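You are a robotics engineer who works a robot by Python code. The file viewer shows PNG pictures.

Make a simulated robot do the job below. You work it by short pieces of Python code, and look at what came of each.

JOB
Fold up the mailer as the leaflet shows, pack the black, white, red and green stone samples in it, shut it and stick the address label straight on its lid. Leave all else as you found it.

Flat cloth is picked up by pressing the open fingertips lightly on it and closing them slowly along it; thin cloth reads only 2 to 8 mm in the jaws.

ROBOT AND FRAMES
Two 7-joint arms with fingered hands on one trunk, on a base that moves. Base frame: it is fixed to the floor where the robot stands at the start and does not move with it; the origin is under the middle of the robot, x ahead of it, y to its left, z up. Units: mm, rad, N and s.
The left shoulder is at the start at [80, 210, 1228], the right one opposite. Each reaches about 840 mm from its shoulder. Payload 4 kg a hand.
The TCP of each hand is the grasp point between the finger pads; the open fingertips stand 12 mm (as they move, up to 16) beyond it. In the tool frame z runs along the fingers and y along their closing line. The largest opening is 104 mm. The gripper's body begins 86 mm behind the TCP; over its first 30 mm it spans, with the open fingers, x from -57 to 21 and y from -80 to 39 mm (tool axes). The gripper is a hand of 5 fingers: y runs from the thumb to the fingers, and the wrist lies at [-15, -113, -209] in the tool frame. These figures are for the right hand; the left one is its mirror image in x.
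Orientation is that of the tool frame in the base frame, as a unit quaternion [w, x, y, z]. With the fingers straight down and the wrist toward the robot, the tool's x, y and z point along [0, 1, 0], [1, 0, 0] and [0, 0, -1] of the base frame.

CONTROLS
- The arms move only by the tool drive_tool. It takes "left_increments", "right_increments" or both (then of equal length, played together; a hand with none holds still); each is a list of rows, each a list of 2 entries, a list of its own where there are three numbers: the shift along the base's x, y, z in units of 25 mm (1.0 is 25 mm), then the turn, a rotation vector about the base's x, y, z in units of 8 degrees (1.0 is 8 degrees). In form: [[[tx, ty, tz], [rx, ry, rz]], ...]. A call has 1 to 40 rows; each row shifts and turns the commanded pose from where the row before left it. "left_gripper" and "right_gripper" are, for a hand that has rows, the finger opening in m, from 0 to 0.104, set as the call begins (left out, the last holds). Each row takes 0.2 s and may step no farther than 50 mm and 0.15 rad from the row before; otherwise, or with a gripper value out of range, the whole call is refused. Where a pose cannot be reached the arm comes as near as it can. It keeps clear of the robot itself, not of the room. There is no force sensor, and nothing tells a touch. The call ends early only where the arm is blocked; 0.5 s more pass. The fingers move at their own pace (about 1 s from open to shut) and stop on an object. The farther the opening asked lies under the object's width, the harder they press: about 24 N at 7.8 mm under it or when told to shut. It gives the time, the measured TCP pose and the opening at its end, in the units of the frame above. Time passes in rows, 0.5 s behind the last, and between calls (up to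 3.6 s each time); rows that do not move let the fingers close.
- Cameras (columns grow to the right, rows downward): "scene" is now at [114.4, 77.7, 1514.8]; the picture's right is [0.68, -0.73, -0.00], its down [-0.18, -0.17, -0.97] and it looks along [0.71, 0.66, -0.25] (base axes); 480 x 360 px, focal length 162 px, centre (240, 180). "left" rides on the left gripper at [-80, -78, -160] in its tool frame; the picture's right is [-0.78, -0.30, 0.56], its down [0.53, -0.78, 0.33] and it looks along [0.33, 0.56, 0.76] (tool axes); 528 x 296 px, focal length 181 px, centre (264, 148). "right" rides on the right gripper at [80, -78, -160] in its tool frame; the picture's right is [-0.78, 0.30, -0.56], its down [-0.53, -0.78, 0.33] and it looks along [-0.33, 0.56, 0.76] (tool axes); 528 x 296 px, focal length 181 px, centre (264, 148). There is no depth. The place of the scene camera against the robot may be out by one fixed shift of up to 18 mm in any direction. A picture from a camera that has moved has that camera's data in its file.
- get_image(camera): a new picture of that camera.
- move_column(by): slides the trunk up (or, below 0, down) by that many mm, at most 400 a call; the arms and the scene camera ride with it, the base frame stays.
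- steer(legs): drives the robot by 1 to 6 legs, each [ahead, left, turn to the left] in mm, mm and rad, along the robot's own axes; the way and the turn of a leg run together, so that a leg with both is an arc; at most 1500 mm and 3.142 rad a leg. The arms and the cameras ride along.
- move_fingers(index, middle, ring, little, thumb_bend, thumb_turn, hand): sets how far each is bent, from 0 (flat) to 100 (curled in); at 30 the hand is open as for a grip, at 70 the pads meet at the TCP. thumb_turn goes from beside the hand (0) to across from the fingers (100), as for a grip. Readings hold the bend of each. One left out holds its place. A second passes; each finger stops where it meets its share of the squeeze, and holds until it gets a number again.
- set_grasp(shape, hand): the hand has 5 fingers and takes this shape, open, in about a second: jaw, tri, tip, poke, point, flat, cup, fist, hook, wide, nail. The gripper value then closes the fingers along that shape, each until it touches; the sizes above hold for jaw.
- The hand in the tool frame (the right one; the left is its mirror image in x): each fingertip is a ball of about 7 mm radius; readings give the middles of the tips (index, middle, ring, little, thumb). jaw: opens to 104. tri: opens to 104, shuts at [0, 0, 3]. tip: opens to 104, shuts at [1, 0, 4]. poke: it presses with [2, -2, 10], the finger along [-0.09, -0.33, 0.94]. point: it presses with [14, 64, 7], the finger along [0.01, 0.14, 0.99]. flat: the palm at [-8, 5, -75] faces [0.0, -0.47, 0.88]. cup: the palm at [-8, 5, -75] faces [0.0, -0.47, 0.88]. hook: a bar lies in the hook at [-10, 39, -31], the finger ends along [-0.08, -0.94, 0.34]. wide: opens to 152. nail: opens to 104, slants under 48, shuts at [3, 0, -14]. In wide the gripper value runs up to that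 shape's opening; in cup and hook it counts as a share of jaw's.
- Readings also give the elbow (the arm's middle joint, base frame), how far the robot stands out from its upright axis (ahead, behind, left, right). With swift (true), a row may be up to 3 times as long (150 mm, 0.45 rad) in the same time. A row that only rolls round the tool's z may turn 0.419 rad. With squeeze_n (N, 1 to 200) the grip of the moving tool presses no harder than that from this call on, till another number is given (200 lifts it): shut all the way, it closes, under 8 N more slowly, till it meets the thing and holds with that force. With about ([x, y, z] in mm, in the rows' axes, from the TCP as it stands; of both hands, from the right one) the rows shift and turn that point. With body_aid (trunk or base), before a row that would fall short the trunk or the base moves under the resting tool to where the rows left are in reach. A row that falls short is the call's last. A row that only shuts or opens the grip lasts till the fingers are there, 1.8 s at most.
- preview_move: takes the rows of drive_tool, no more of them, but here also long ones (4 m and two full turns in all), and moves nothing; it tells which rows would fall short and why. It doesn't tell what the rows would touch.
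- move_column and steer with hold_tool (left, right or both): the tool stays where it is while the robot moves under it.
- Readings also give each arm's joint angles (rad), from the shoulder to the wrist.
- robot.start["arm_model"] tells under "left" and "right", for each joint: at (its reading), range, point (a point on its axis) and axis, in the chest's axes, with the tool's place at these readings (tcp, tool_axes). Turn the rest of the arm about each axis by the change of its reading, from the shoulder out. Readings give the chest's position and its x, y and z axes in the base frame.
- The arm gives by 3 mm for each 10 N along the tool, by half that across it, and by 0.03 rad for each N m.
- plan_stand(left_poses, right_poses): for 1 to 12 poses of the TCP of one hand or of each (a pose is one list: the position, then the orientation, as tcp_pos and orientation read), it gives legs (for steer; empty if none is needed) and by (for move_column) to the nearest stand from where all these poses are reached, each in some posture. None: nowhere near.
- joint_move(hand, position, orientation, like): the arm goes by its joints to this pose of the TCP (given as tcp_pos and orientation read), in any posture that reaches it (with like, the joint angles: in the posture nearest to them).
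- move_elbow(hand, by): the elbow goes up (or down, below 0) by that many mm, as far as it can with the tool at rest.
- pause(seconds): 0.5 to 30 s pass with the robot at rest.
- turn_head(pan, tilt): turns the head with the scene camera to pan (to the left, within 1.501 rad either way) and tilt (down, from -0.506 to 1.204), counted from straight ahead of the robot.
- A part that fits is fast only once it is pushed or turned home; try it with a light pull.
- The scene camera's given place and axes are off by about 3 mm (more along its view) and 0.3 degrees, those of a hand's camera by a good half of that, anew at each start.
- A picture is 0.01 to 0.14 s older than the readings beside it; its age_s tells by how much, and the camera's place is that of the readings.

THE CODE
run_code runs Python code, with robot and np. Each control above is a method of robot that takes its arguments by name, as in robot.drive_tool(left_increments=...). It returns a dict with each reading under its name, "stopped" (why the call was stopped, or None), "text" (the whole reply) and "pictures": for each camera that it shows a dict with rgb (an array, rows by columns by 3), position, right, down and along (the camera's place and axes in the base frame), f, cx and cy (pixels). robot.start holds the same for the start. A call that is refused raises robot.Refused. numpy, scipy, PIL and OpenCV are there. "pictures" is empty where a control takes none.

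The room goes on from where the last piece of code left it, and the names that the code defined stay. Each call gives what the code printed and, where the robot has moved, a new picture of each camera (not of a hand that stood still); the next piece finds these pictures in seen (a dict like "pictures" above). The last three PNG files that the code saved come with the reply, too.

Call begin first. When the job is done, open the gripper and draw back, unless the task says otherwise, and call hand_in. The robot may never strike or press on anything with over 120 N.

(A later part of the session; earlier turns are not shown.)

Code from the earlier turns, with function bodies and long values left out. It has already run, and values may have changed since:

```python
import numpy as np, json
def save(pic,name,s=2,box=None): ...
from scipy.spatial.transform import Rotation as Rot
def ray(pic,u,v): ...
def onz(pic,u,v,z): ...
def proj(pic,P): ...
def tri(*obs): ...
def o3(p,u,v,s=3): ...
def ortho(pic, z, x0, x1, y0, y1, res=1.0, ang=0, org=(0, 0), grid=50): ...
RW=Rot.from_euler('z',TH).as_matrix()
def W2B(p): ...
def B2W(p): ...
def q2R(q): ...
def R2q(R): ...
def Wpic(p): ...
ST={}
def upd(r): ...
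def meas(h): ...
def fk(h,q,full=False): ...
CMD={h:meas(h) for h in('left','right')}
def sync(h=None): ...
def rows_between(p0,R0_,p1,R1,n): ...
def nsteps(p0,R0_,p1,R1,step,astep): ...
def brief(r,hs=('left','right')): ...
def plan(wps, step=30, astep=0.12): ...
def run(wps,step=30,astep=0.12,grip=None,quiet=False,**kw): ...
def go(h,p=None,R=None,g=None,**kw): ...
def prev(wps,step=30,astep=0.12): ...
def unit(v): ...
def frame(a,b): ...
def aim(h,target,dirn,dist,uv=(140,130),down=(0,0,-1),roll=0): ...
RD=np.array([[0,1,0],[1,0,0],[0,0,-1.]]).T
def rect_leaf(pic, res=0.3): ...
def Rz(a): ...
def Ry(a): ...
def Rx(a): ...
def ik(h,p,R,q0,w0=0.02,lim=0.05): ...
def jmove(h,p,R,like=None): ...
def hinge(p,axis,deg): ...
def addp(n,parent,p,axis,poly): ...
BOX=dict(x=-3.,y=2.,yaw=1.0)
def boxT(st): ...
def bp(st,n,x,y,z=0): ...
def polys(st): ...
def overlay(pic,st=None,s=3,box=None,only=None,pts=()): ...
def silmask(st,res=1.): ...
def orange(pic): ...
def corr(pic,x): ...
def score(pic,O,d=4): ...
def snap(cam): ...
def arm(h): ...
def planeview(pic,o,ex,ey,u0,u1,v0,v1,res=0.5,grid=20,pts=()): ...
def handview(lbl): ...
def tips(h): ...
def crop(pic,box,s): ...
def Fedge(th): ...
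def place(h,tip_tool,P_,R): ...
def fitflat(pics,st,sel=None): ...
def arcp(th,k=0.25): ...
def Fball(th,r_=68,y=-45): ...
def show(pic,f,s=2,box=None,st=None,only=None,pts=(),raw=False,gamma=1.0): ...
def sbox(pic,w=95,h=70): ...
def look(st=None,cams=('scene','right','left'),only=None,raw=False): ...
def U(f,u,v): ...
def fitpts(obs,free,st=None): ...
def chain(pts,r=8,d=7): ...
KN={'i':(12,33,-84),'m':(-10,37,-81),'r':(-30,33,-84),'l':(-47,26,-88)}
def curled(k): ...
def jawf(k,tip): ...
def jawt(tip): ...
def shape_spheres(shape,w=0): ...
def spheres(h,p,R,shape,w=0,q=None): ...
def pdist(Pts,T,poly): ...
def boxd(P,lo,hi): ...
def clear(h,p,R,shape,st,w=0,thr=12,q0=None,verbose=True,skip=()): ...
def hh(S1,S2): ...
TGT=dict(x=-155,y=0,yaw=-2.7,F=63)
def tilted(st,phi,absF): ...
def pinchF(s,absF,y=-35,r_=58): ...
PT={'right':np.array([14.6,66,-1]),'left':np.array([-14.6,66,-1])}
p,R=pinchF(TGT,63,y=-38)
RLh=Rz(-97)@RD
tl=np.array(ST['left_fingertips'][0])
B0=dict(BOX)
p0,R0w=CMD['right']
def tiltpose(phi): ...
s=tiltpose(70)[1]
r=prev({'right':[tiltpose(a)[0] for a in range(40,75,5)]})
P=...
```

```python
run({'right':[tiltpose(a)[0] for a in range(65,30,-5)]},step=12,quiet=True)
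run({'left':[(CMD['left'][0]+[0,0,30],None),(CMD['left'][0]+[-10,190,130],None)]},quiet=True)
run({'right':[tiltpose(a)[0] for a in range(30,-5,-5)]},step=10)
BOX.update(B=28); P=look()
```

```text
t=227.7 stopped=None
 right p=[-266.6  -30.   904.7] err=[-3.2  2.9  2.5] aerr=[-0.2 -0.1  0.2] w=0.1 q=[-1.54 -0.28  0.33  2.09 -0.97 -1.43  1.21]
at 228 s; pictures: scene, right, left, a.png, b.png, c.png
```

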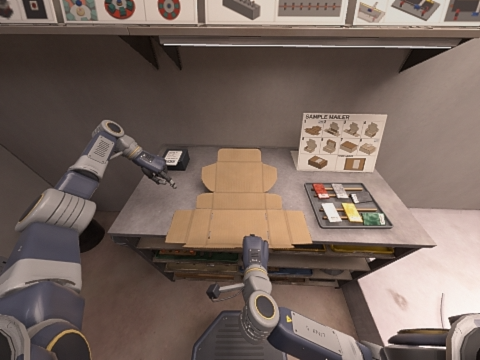

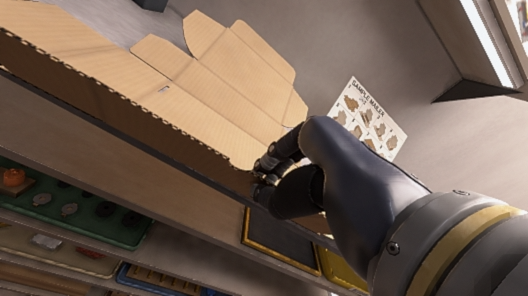

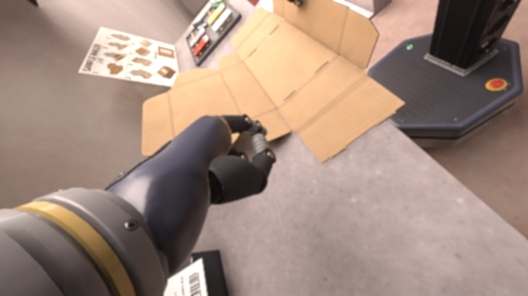

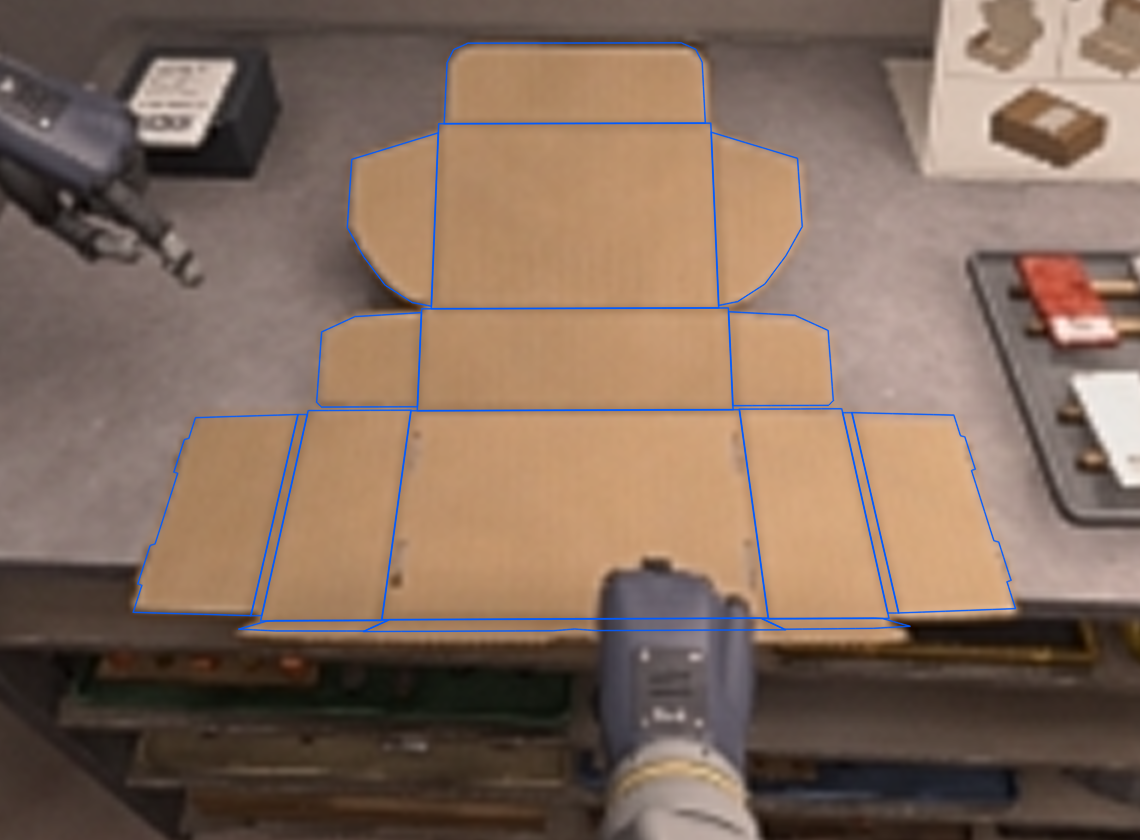

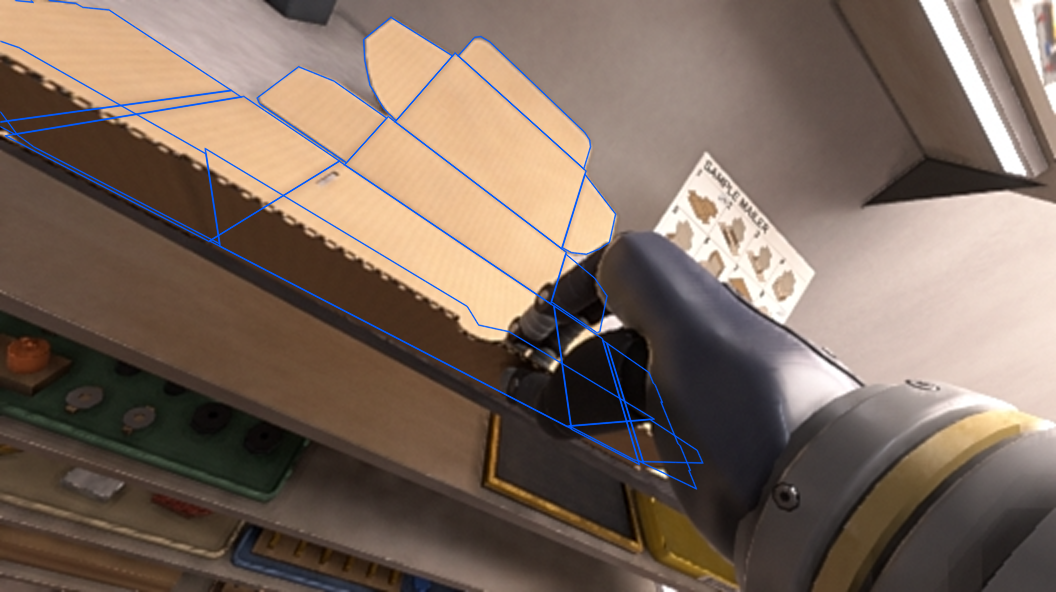

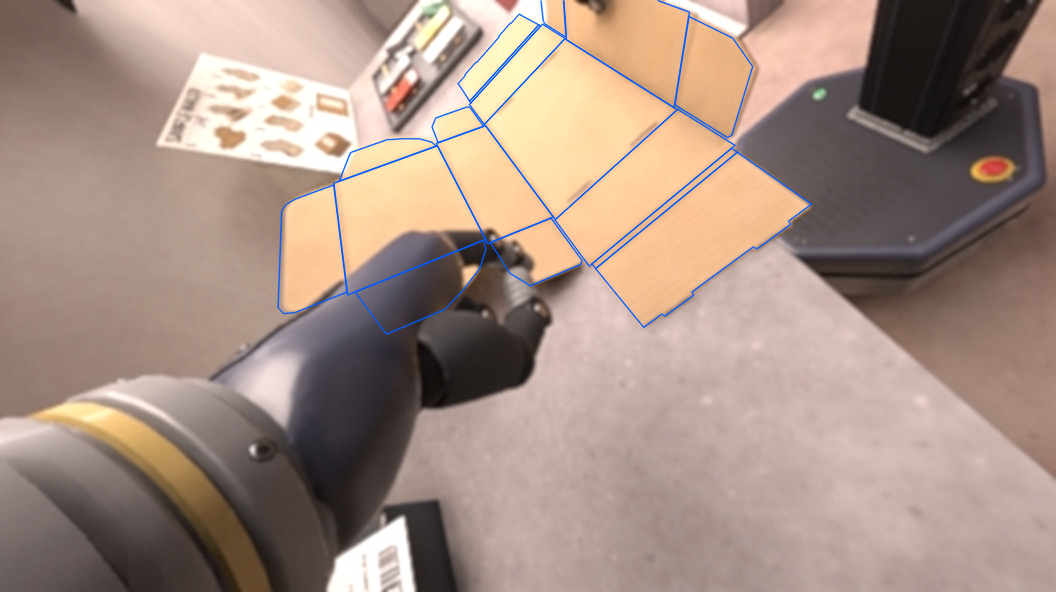

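```python
import contextlib
@contextlib.contextmanager
def stance(dx=0,dy=0,dz=0):
    old=ST['chest position']; ST['chest position']=(np.array(old)+RW@[dx,dy,dz]).tolist()
    try: yield
    finally: ST['chest position']=old
_ss=shape_spheres
def shape_spheres(shape,w=0):
    if shape=='rod':
        S=list(_ss('none'))+chain([KN['i'],(11,68,-60),(10.6,91,-20.5)],8)+curled('m')+curled('r')+curled('l')+chain([(8,-27,-95),(12,-27,-58)],14)+chain([(12,-27,-58),(18,0,-28),(21,21,-20)],9)
        return np.array(S)
    return _ss(shape,w)
ROD={'left':np.array([-10.6,91,-20.5]),'right':np.array([10.6,91,-20.5])}
def rodR(h,yaw,slope,roll=0):
    # rod pointing along yaw (deg, 0=+x), sloping down by slope; palm down at roll 0
    return Rz(yaw)@Ry(slope)@Rx(roll)@Ry(-48)@RD
def Bstate(th):
    el=min(1,max(0,(th-28)/37)); return dict(BOX,B=th,lid=18*el,dL=20*el)
QL=[0.3,1.1,-1.1,1.0,1.3,-1.2,-0.9]
for dx,dz in[(110,-80)]:
  with stance(dx,0,dz):
    for yaw,slope,roll in[(-80,20,0),(-80,20,-40),(-80,20,40)]:
        print('---',yaw,slope,roll); q=QL
        for th in(28,60,90,128):
            s=Bstate(th); R=rodR('left',yaw,slope,roll); tip=bp(s,'dL',240,145,-24 if th<70 else -12)
            S,q=clear('left',place('left',ROD['left'],tip,R),R,'rod',s,q0=q)
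    R=Rz(90)@Ry(-20)@RD
    for y in(-112,-135):
        clear('right',place('right',PT['right'],bp(BOX,'base',5,y,8),R),R,'point',Bstate(130),thr=25,q0=QL)
```

```text
--- -80 20 0
left [ 74. 220. 844.] q [ 0.62  1.01 -0.73  0.63  1.74 -1.58 -1.64]  dL -7@[-11, 68, -60] | table 12@[-18, 0, -28]
left [ -6. 225. 934.] q [ 0.88  0.9  -0.73  1.23  1.74 -1.69 -1.25]  
left [-104.  222.  947.] q [ 1.12  0.69 -0.74  1.64  1.74 -1.82 -1.08]  dL 2@[-11, 91, -20]
left [-195.  221.  898.] q [ 1.59  0.43 -1.03  1.87  1.69 -1.96 -1.19]  dL 2@[-11, 91, -20]
--- -80 20 -40
left [ 21. 206. 856.] q [ 0.7   0.93 -0.78  0.77  1.76 -1.63 -0.91]  dL -5@[-11, 68, -60] | table 3@[40, 5, -37]
left [-60. 212. 946.] q [ 0.96  0.84 -0.78  1.32  1.78 -1.74 -0.54]  
left [-157.  208.  958.] q [ 1.21  0.63 -0.79  1.71  1.78 -1.88 -0.38]  dL 2@[-11, 91, -20]
left [-248.  208.  909.] q [ 1.82  0.48 -1.27  1.9   1.78 -1.96 -0.52]  dL 2@[-11, 91, -20]
--- -80 20 40
left [125. 220. 869.] q [ 0.58  1.05 -0.68  0.62  1.74 -1.54 -2.29]  dL -7@[-11, 72, -53]
left [ 44. 225. 959.] q [ 0.83  0.94 -0.68  1.2   1.73 -1.64 -1.9 ]  dL 9@[-11, 68, -60]
left [-53. 222. 971.] q [ 1.05  0.74 -0.69  1.62  1.74 -1.75 -1.72]  dL 2@[-11, 91, -20]
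left [-144.  221.  922.] q [ 1.33  0.41 -0.75  1.88  1.65 -1.96 -1.79]  dL 2@[-11, 91, -20]
right [-136. -171.  835.] q [ 1.24  0.56 -1.14  1.65  1.55 -1.73 -1.32]  base 1@[15, 66, -1] | B 24@[14, 58, -41] | eBR -9@[-41, 14, -37] | sR 7@[15, 66, -1] | pR 18@[-8, 1, -39] | iR 23@[-8, 1, -39] | dR 1@[13, 40, -72] | table 4@[15, 66, -1]
right [-136. -194.  835.] q [ 1.26  0.58 -1.11  1.61  1.56 -1.78 -1.36]  base 6@[15, 66, -1] | eBR -9@[-41, 14, -37] | sR 1@[15, 66, -1] | pR 8@[-8, 5, -32] | iR 9@[-8, 5, -32] | dR 16@[13, 47, -59] | table 4@[15, 66, -1]
at 228 s; pictures: none, as the robot has not moved
```

```python
go('right',g=40,quiet=True)
p,R=CMD['right']
run({'right':[(p-R[:,2]*60,None),([-230,-260,1060],Rz(70)@Ry(-10)@RD)],'left':[(None,None),([-160,360,1060],rodR('left',-70,25))]})
arm('right'); arm('left')
r=upd(robot.steer(legs=[[100,0,0]])); print(r['stopped'],r['robot x, y, heading']); r=upd(robot.move_column(by=-80)); sync()
print(B2W(ST['chest position'])); arm('right'); arm('left')
upd(robot.turn_head(pan=0,tilt=0.95))
P=look()
```

```text
t=230.7 stopped=None
 right p=[-278.4  -84.9  981.9] err=[-48.4 175.1 -78.1] aerr=[  7.4 -11.7 -54.5] w=41.3 q=[-1.34 -0.51  0.53  2.52 -0.4  -1.24  0.65]
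 left p=[ -71.7  333.1 1004. ] err=[ 88.3 -26.9 -56. ] aerr=[ 16.7   1.8 -19.4] w=95.9 q=[ 0.8   1.32 -1.01  0.73  1.75 -1.79 -1.61]
right elbow [-592. -362.  974.] wrist [-458. -144. 1131.]
left elbow [-355.  429. 1144.] wrist [ -62.  467. 1202.]
None [368.6, -118.8, 0.269]
[-524.681    2.313 1148.6  ]
right elbow [-494. -363.  894.] wrist [-360. -145. 1052.]
left elbow [-257.  428. 1065.] wrist [  35.  467. 1124.]
at 235 s; pictures: scene, right, left, a.png, b.png, c.png
```

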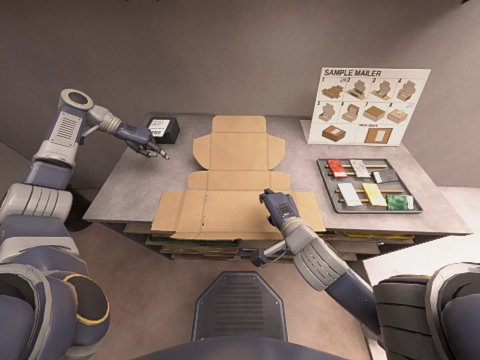

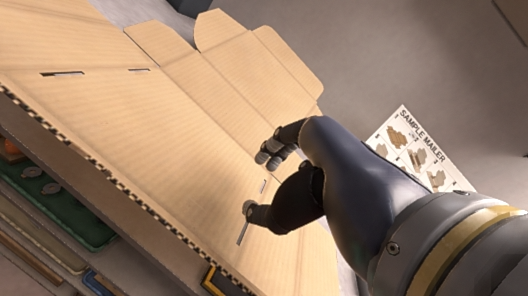

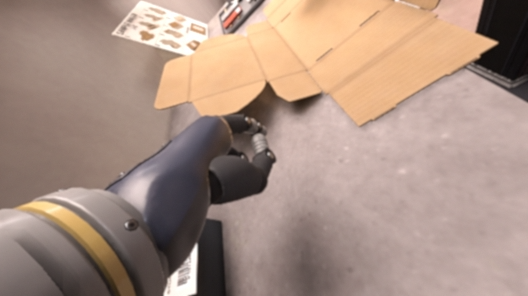

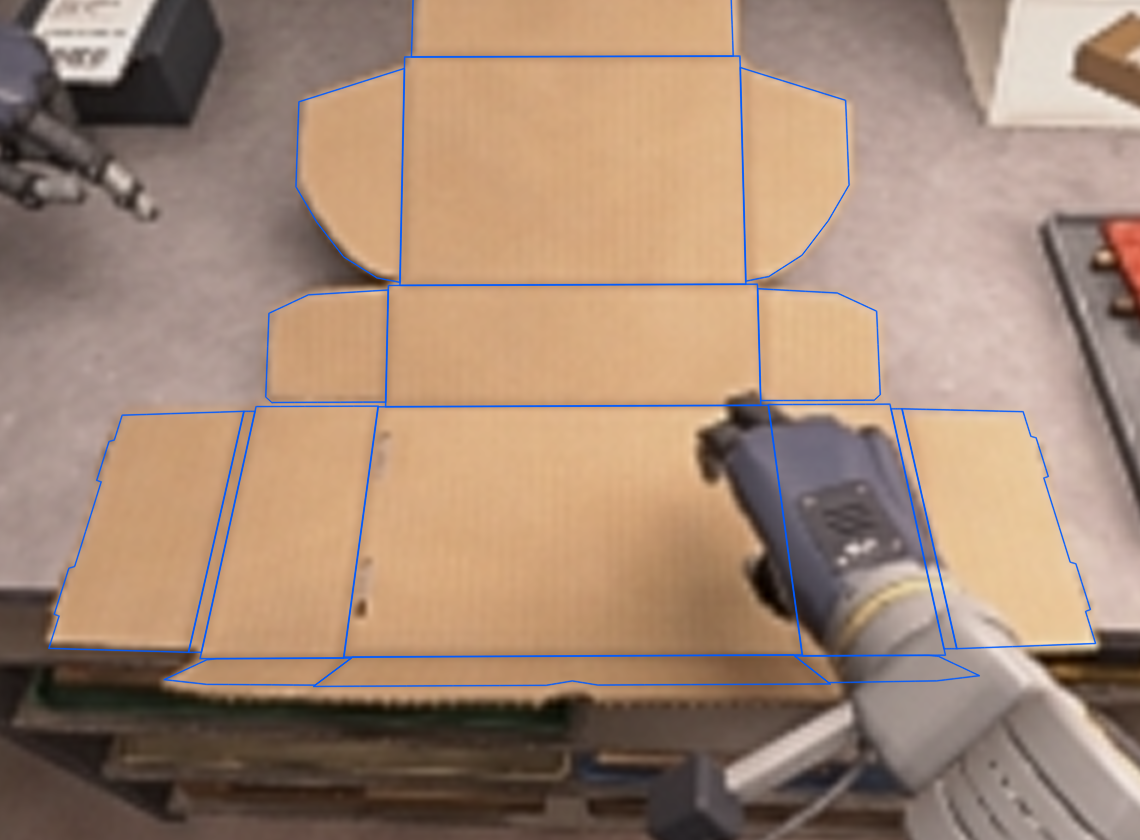

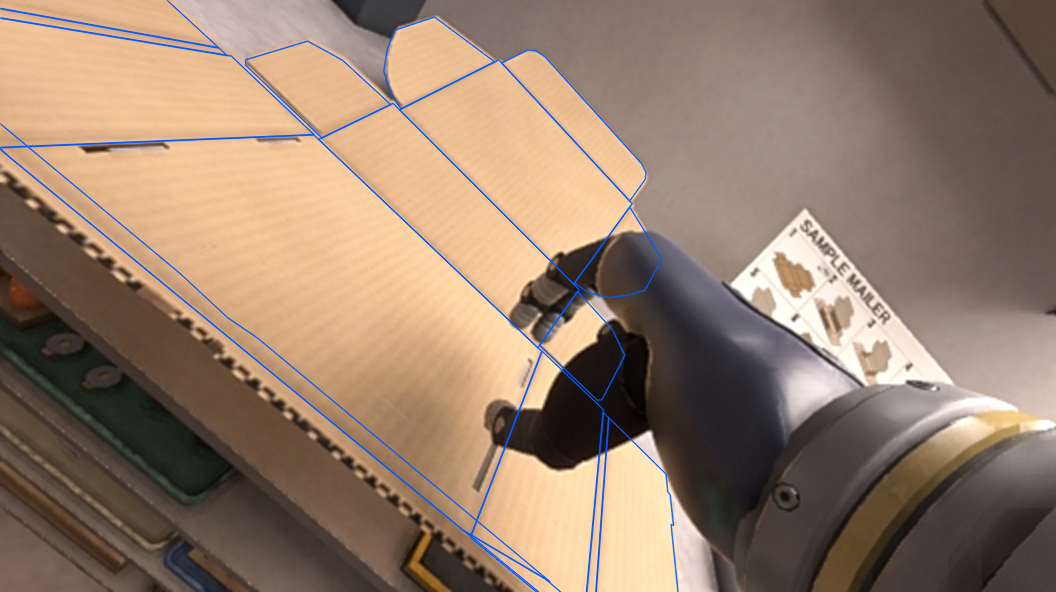

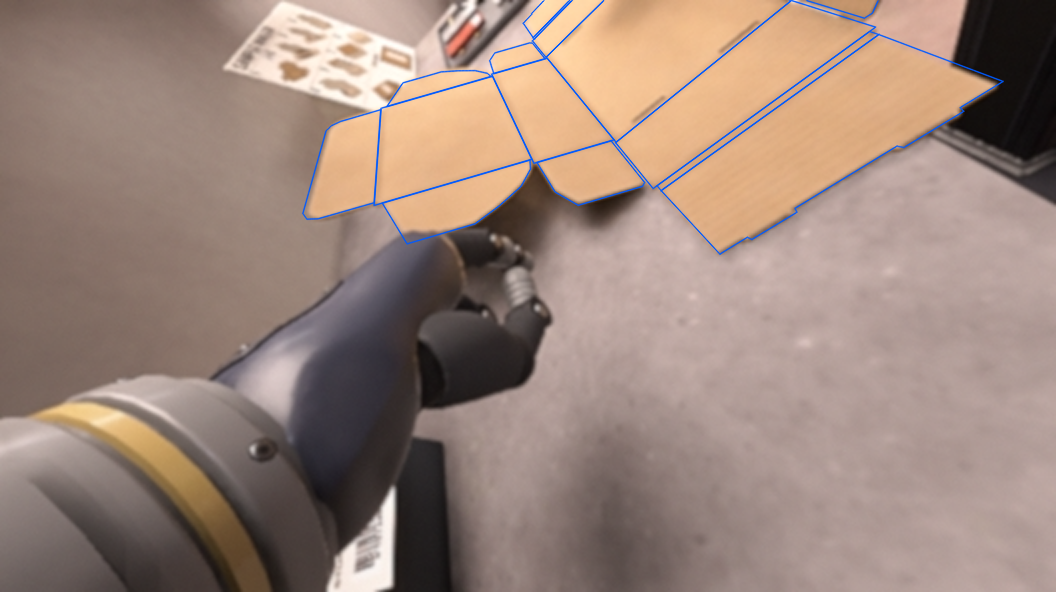

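```python
class Short(Exception): pass
def run(wps,step=30,astep=0.12,grip=None,quiet=False,tol=12,check=True,**kw):
    rows,poses=plan(wps,step,astep); hs=list(wps); N=len(rows[hs[0]])
    for a in range(0,N,40):
        args={h+'_increments':rows[h][a:a+40] for h in hs}
        if check:
            t=robot.preview_move(**args)['text']
            if 'every row is in reach' not in t: raise Short('preview: '+t[:500])
        if grip and a==0:
            for h,g in grip.items(): args[h+'_gripper']=g/1000
        r=upd(robot.drive_tool(**args,**kw))
        for h in hs: CMD[h]=poses[h][min(a+40,N)-1]
        bad=any(np.linalg.norm(meas(h)[0]-CMD[h][0])>tol or Rot.from_matrix(meas(h)[1]@CMD[h][1].T).magnitude()>0.09 for h in hs)
        if r['stopped'] or bad:
            brief(r,hs); print(r['text'][-400:])
            for h in hs: sync(h)
            raise Short(str(r['stopped']))
    if not quiet: brief(r,hs)
    return r
BOX['F']=55
RH=Rz(90)@Ry(-10)@RD
run({'right':[([-150,-150,960],None),([-170,-200,930],RH)]}); arm('right')
upd(robot.set_grasp(shape='point',hand='right'))
upd(robot.set_grasp(shape='fist',hand='left')); upd(robot.move_fingers(index=0,hand='left')); upd(robot.pause(seconds=1)); print(ST['left_fingertips'],ST['right_fingertips'])
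```

```text
Traceback (most recent call last):
  File "code48", line 23, in <module>
    run({'right':[([-150,-150,960],None),([-170,-200,930],RH)]}); arm('right')
    ~~~^^^^^^^^^^^^^^^^^^^^^^^^^^^^^^^^^^^^^^^^^^^^^^^^^^^^^^^^^
  File "code48", line 9, in run
    if 'every row is in reach' not in t: raise Short('preview: '+t[:500])
                                         ^^^^^^^^^^^^^^^^^^^^^^^^^^^^^^^^
Short: preview: right hand would fall short: row 1, 2, 3, 4, 5, 6, 7, 8, 9, 10, 11, 12, 13, 14, 15, 16 (row 1: the arm would meet the robot's body; short by 22.0 mm and 0.0 rad; another posture of the arm reaches the last pose; with body_aid the robot looks for a place from which the rows are in reach)
right fingertips at the last pose, as now bent (base frame): [[751.0, -193.0, 931.0], [767.0, -189.0, 931.0], [794.0, -227.0, 984.0], [806.0, -226.0, 990.0], [773.0, -244.0, 922.0]]
at 235 s; pictures: scene
```

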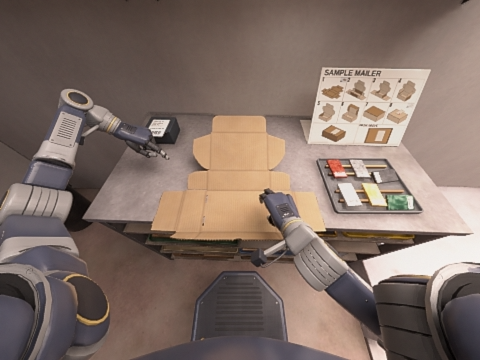

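```python
upd(robot.move_column(by=130)); sync()
q,e1,e2=ik('right',np.array([-130,-220,1060]),RH,[1.1,0.8,-1.1,1.6,1.5,-1.6,-1.1]); print(q,e1,e2)
try: jmove('right',[-130,-220,1060],RH,like=q)
except robot.Refused as e: print(e)
arm('right')
```

```text
[ 1.135  0.922 -1.012  1.693  1.719 -1.798 -1.074] 0.005026994157698873 0.003707211749784685
it found no way there; nothing moved
right elbow [-492. -364. 1023.] wrist [-358. -145. 1180.]
at 237 s; pictures: scene, right, left
```

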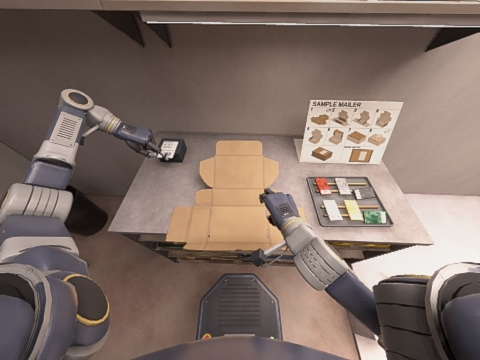

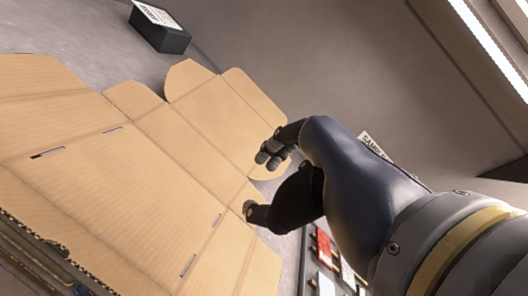

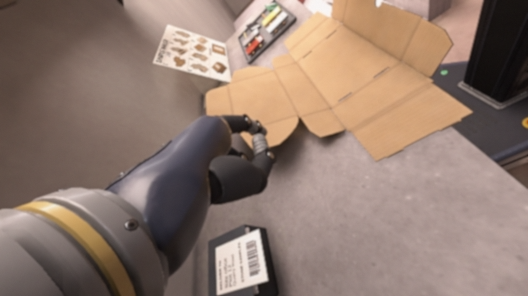

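```python
def jpath(h,qs,n=4,shape='jaw'):
    q0=np.array(ST[h+'_joint angles'])
    for q1 in qs:
        for a in np.linspace(0,1,n+1)[1:]:
            q=q0+(np.array(q1)-q0)*a; p,R,pts=fk(h,q,True); print(np.round(q,2),np.round(p),np.round(R[:,2],2),'elb',np.round(pts[3]))
        q0=np.array(q1)
jpath('right',[[-0.6,0.2,0.3,2.1,-0.2,-1.4,0.2],[1.0,0.8,-1.0,1.7,1.5,-1.7,-1.0]])
for d in([25,0,0],[0,-25,0],[0,0,-25],[25,-25,-10],[100,-100,-30]):
    t=robot.preview_move(right_increments=[[(RW@np.array(d)/25).tolist(),[0,0,0]]])['text']; print(d,t[:150].split('\n')[0])
```

```text
[-1.16 -0.33  0.47  2.41 -0.35 -1.28  0.54] [-159.  -87. 1009.] [ 0.32  0.05 -0.95] elb [-500. -310.  999.]
[-0.97 -0.15  0.42  2.31 -0.3  -1.32  0.43] [-131.  -84.  998.] [ 0.27  0.06 -0.96] elb [-488. -258.  984.]
[-0.79  0.02  0.36  2.2  -0.25 -1.36  0.31] [ -93.  -85. 1002.] [ 0.24  0.07 -0.97] elb [-459. -213.  977.]
[-0.6  0.2  0.3  2.1 -0.2 -1.4  0.2] [ -48.  -97. 1019.] [ 0.24  0.07 -0.97] elb [-415. -182.  980.]
[-0.2   0.35 -0.03  2.    0.22 -1.48 -0.1 ] [ -35.  -54. 1040.] [ 0.19  0.17 -0.97] elb [-363. -194.  989.]
[ 0.2   0.5  -0.35  1.9   0.65 -1.55 -0.4 ] [ -34.  -57. 1056.] [ 0.18  0.17 -0.97] elb [-322. -242. 1005.]
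[ 0.6   0.65 -0.68  1.8   1.08 -1.62 -0.7 ] [ -55. -102. 1047.] [ 0.13  0.13 -0.98] elb [-313. -316. 1029.]
[ 1.   0.8 -1.   1.7  1.5 -1.7 -1. ] [-104. -175. 1025.] [ 0.02  0.14 -0.99] elb [-348. -394. 1061.]
[25, 0, 0] every row is in reach
[0, -25, 0] right hand would fall short: row 1 (row 1: the arm would meet the robot's body; short by 24.0 mm and 0.0 rad; the last pose is in reach with the trunk
[0, 0, -25] every row is in reach
[25, -25, -10] every row is in reach
[100, -100, -30] every row is in reach
at 237 s; pictures: scene
```

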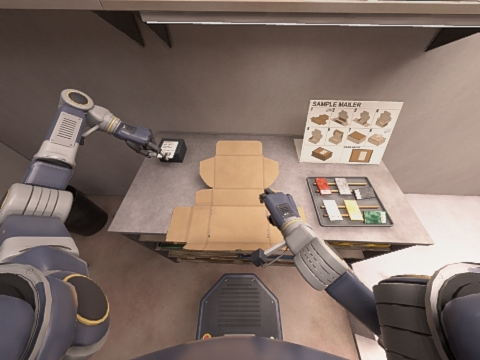

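```python
def jq(h,q):
    p,R=fk(h,q); return jmove(h,p,R,like=q)
for q in([-0.79,0.02,0.36,2.2,-0.25,-1.36,0.31],[-0.2,0.35,-0.03,2.,0.22,-1.48,-0.1],[0.6,0.65,-0.68,1.8,1.08,-1.62,-0.7]):
    jq('right',q)
go('right',[-150,-200,1060],RH); arm('right')
upd(robot.set_grasp(shape='point',hand='right'))
upd(robot.set_grasp(shape='fist',hand='left')); upd(robot.move_fingers(index=0,hand='left')); upd(robot.pause(seconds=1)); print(ST['left_fingertips'],ST['right_fingertips'])
```

```text
t=239.1 stopped=None
 right p=[ -93.9  -84.1 1000.3] err=[0.3 1.  1.2] aerr=[ 0.1 -0.   0.1] w=41.3 q=[-0.88  0.01  0.45  2.21 -0.24 -1.36  0.31]
t=240.8 stopped=None
 right p=[ -34.   -52.4 1038.2] err=[ 2.   0.9 -1.5] aerr=[-0.1  0.1  0.1] w=41.3 q=[-0.22  0.35 -0.    2.01  0.22 -1.48 -0.11]
t=243.0 stopped=None
 right p=[ -53.8  -99.4 1047. ] err=[ 0.8  0.7 -0.9] aerr=[-0.2 -0.1 -0.3] w=41.3 q=[ 0.61  0.65 -0.69  1.81  1.08 -1.62 -0.7 ]
t=244.5 stopped=None
 right p=[-149.3 -198.2 1060.5] err=[0.7 1.8 0.5] aerr=[0.1 0.1 0.4] w=41.3 q=[ 1.06  0.77 -0.87  1.81  1.61 -1.91 -0.99]
right elbow [-362. -393. 1053.] wrist [-136. -348. 1247.]
[[-7.5, 17.5, -19.1], [9.3, -7.3, -58.1], [25.0, -10.2, -63.5], [37.1, -10.3, -67.0], [-20.0, 18.1, -20.7]] [[14.4, 62.9, 0.3], [-8.7, -7.1, -56.7], [-24.8, -9.7, -62.5], [-36.7, -10.4, -66.7], [18.4, 31.2, -26.4]]
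at 250 s; pictures: scene, right, left
```

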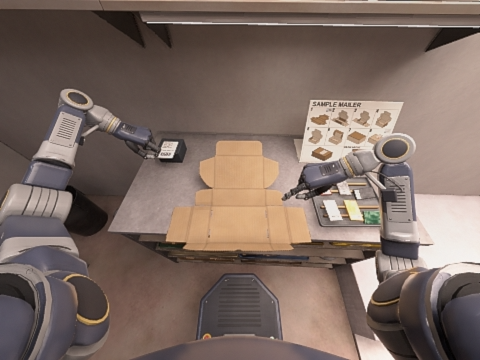

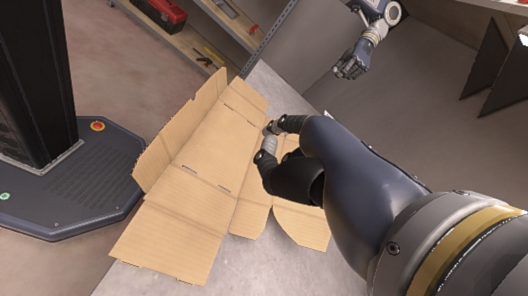

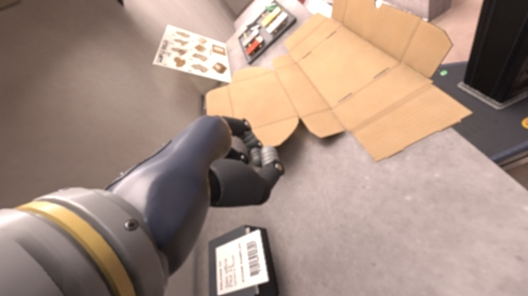

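```python
upd(robot.set_grasp(shape='point',hand='left')); upd(robot.move_fingers(index=0,hand='left')); upd(robot.pause(seconds=1)); print(ST['left_fingertips'])
ROD['left']=np.array(ST['left_fingertips'][0]); 
run({'left':[([-20,330,1090],rodR('left',-80,15))]})
upd(robot.move_column(by=-120)); sync(); print(B2W(ST['chest position']))
PT['right']=np.array(ST['right_fingertips'][0])
hp=bp(BOX,'base',-18,-136,0)
go('right',place('right',PT['right'],hp+[0,0,25],RH),RH,quiet=True)
go('right',place('right',PT['right'],hp+[0,0,0],RH),RH,step=5); print(tips('right')[0])
def rodpose(th,under):
    s=Bstate(th); R=rodR('left',-80,15); return place('left',ROD['left'],bp(s,'dL',240,146,under),R),R
p,R=rodpose(28,-30); clear('left',p,R,'rod',BOX,thr=20)
run({'left':[(p+[-15,90,30],R),(p+[-12,70,0],R),(p,R)]},step=15)
P=look()
```

```text
[[-12.1, 93.3, -21.3], [8.8, -6.8, -57.4], [25.1, -9.9, -63.2], [37.3, -10.3, -67.1], [-17.8, 31.3, -28.3]]
t=255.4 stopped=None
 left p=[ -20.2  329.  1091.5] err=[-0.2 -1.   1.5] aerr=[-0.1 -0.  -0.1] w=52.9 q=[ 1.02  1.11 -0.83  0.91  2.   -1.83 -1.45]
[-522.83     2.636 1158.5  ]
t=259.7 stopped=None
 right p=[-159.  -196.7  843.5] err=[ 0.6 -1.6  3.1] aerr=[ 1.3 -0.2 -0.3] w=0.0 q=[ 1.34  0.65 -1.26  1.75  1.5  -1.71 -1.27]
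[-172.244 -132.861  858.553]
left [ 79. 217. 831.] q [ 0.53  1.1  -0.85  0.29  1.97 -1.59 -1.87]  dL 3@[-11, 68, -60] | table -3@[-18, 0, -28]
Traceback (most recent call last):
  File "code52", line 13, in <module>
    run({'left':[(p+[-15,90,30],R),(p+[-12,70,0],R),(p,R)]},step=15)
    ~~~^^^^^^^^^^^^^^^^^^^^^^^^^^^^^^^^^^^^^^^^^^^^^^^^^^^^^^^^^^^^^
  File "code48", line 9, in run
    if 'every row is in reach' not in t: raise Short('preview: '+t[:500])
                                         ^^^^^^^^^^^^^^^^^^^^^^^^^^^^^^^^
Short: preview: left hand would fall short: row 12 (row 12: joint 4 at its end (1 is at the shoulder); short by 12.0 mm and 0.0 rad; another posture of the arm reaches the last pose; with body_aid the robot looks for a place from which the rows are in reach)
left fingertips at the last pose, as now bent (base frame): [[915.0, 184.0, 906.0], [889.0, 288.0, 874.0], [901.0, 300.0, 877.0], [911.0, 307.0, 881.0], [885.0, 233.0, 869.0]]
at 260 s; pictures: scene, right, left
```

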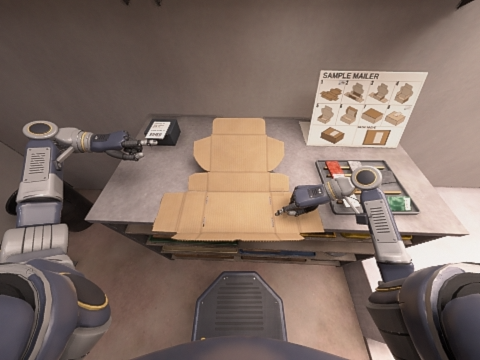

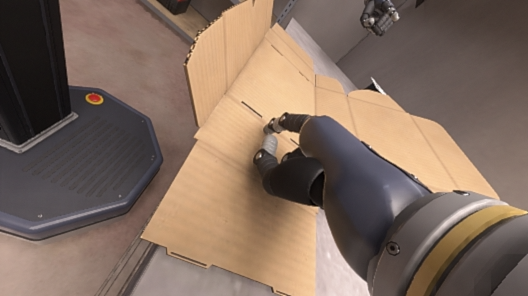

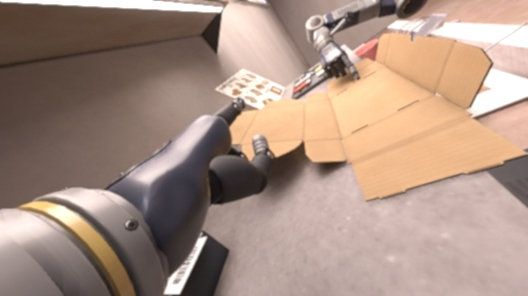

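```python
def rodpose(th,under):
    s=Bstate(th); a=np.clip((th-28)/45,0,1); R=rodR('left',-62-22*a,8+7*a); return place('left',ROD['left'],bp(s,'dL',258-18*a,150,under),R),R
q=ST['left_joint angles']
for th,u in[(28,-19),(40,-17),(60,-15),(80,-13),(100,-12),(128,-12)]:
    _,q=clear('left',*rodpose(th,u),'rod',Bstate(th),thr=15,q0=q)
p,R=rodpose(28,-19); d=R@unit([0,.67,.74])
prev({'left':[(p-d*70+[0,0,30],R),(p-d*60,R),(p,R)]+[rodpose(t,-14) for t in(40,60,80,100,128)]})
```

```text
left [ 73. 210. 842.] q [ 0.8   0.79 -0.84  0.87  1.92 -1.26 -1.59]  dL -7@[-11, 72, -53] | table 6@[-18, 0, -28]
left [ 47. 215. 887.] q [ 0.87  0.84 -0.87  1.    1.91 -1.37 -1.47]  dL -4@[-11, 72, -53]
left [-15. 221. 932.] q [ 0.99  0.88 -0.91  1.2   1.92 -1.56 -1.35]  dL 6@[-11, 76, -47]
left [-70. 223. 941.] q [ 1.1   0.85 -0.94  1.35  1.93 -1.68 -1.3 ]  dL 5@[-11, 91, -20]
left [-125.  222.  931.] q [ 1.28  0.72 -0.99  1.55  1.89 -1.75 -1.26]  dL 3@[-11, 91, -20]
left [-189.  222.  889.] q [ 1.55  0.49 -1.09  1.69  1.76 -1.91 -1.34]  dL 2@[-11, 91, -20]
every row is in reach
left
at 260 s; pictures: scene
```

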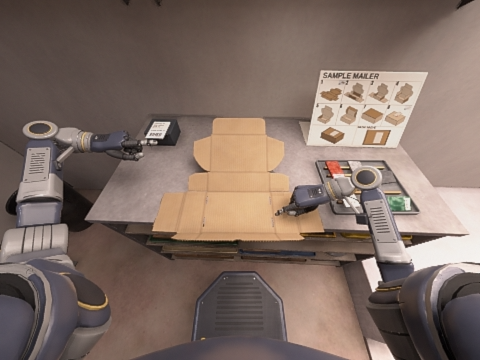

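```python
p,R=rodpose(28,-19)
run({'left':[(p+[-30,75,60],R),(p+[0,50,2],R)]},step=20,quiet=True)
go('left',p,R,step=10)
run({'left':[rodpose(t,np.interp(t,[28,80],[-19,-13])) for t in range(32,84,4)]},step=15)
P=look(Bstate(80))
```

```text
t=264.3 stopped=None
 left p=[ 74.9 209.5 841.1] err=[ 1.7 -0.4 -0.6] aerr=[ 0.1  0.2 -0. ] w=52.9 q=[ 0.8   0.78 -0.83  0.89  1.9  -1.26 -1.58]
t=268.8 stopped=None
 left p=[-67.1 223.1 940.9] err=[3.3 0.4 0.2] aerr=[0.  0.3 0.5] w=52.7 q=[ 1.08  0.84 -0.92  1.37  1.91 -1.69 -1.27]
at 269 s; pictures: scene, left, a.png, b.png, c.png
```

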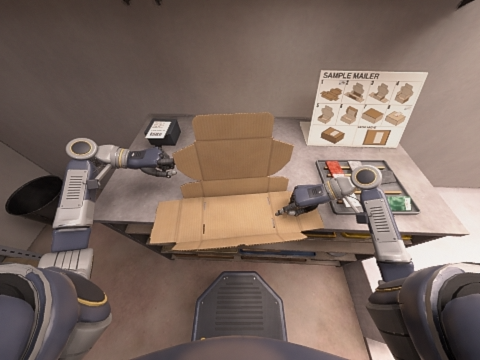

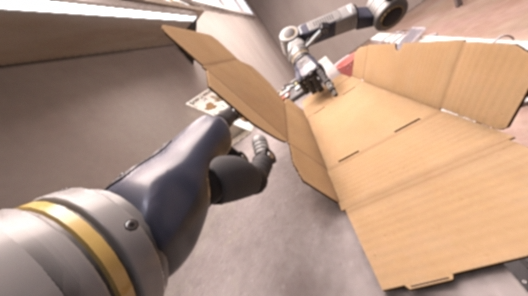

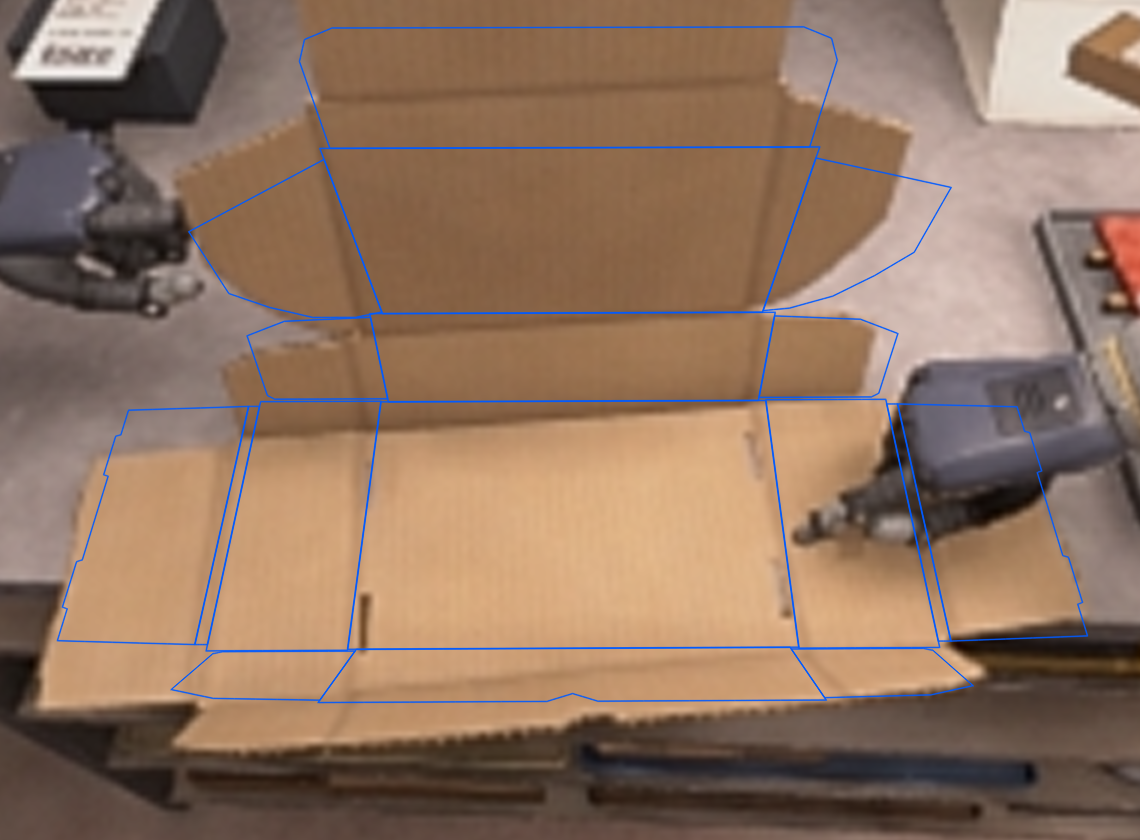

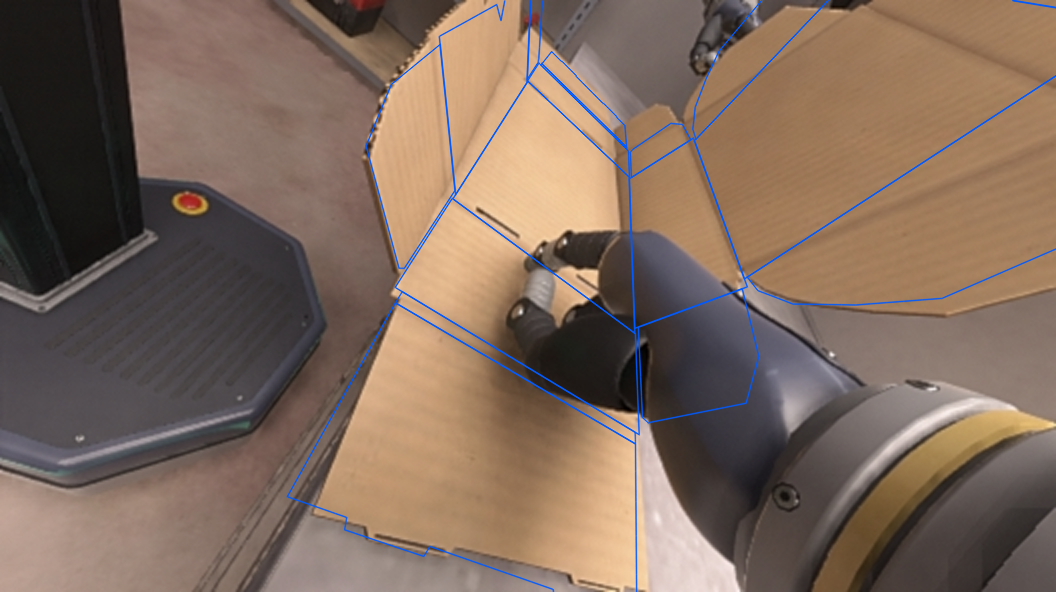

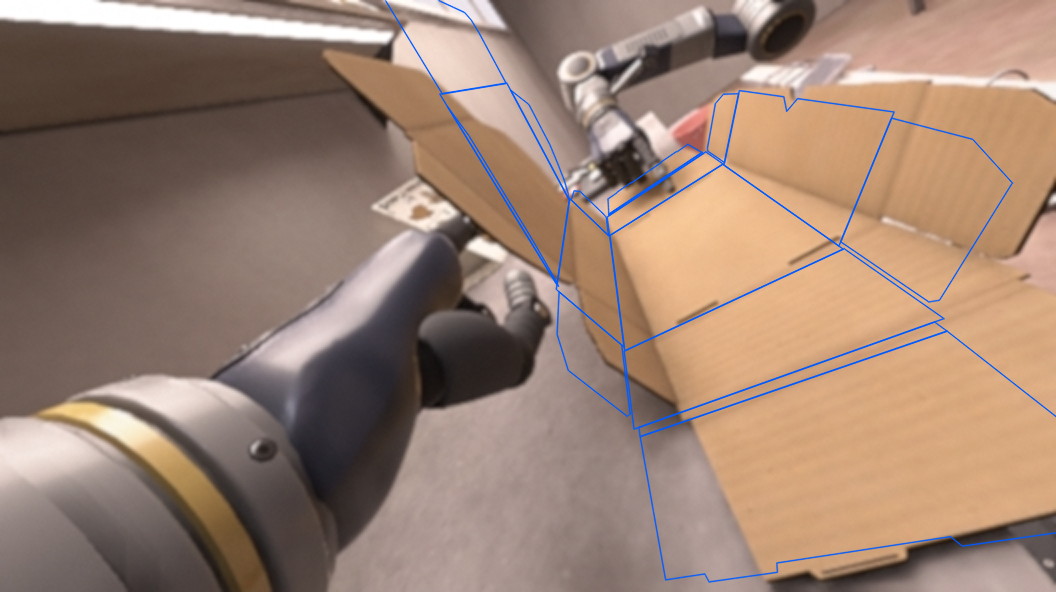

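```python
o=fitpts([(('iL',74,285.5),U('a',92,460)),(('iL',-74,285.5),U('a',38,707)),(('iR',-74,-285.5),U('b',314,514)),(('iR',74,-285.5),U('b',649,592)),(('iL',74,285.5),U('c',765,577)),
 (('base',42,117),U('c',698,312)),(('base',-42,117),U('c',813,251)),(('base',42,-117),U('a',755,455)),(('base',-42,-117),U('a',783,587)),
 (('eBL',140,196),U('a',221,367)),(('eBR',140,-196),U('a',876,327)),(('lid',313,112),U('a',308,103)),(('lid',313,-112),U('a',785,80)),(('dR',282,-181.5),U('a',913,130)),(('dL',282,181.5),U('a',173,180)),
 (('F',-158,0),U('a',590,728))],['x','y','yaw','B','lid','dL','F'],Bstate(80))
BOX.update(o)
go('right',CMD['right'][0]+[0,0,-10],step=4,tol=20); print(tips('right')[0],ST['right_fingertips'][0])
P=look()
```

```text
res [ 1.1  0.8  0.8  1.1 -0.6  1.4 -0.2  0.8 -0.3  6.1 -0.6  1.6  0.5  1.1
 -0.7  0.7 -0.7  0.5  0.1  0.9 -0.1 -0.4 -1.   1.  -1.5  0.2 -1.6 -0.5
 -0.6 -0.1 -0.3  0. ]
{'x': -171.3, 'y': 5.5, 'yaw': 4.9, 'B': 73.9, 'lid': 7.5, 'dL': 4.5, 'F': 56.9}
t=270.5 stopped=None
 right p=[-159.2 -194.3  838.9] err=[0.4 0.8 8.5] aerr=[ 2.9  0.1 -0. ] w=0.0 q=[ 1.34  0.64 -1.26  1.72  1.52 -1.72 -1.3 ]
[-173.742 -129.504  855.79 ] [14.6, 66.9, -2.0]
at 271 s; pictures: scene, right, a.png, b.png, c.png
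```

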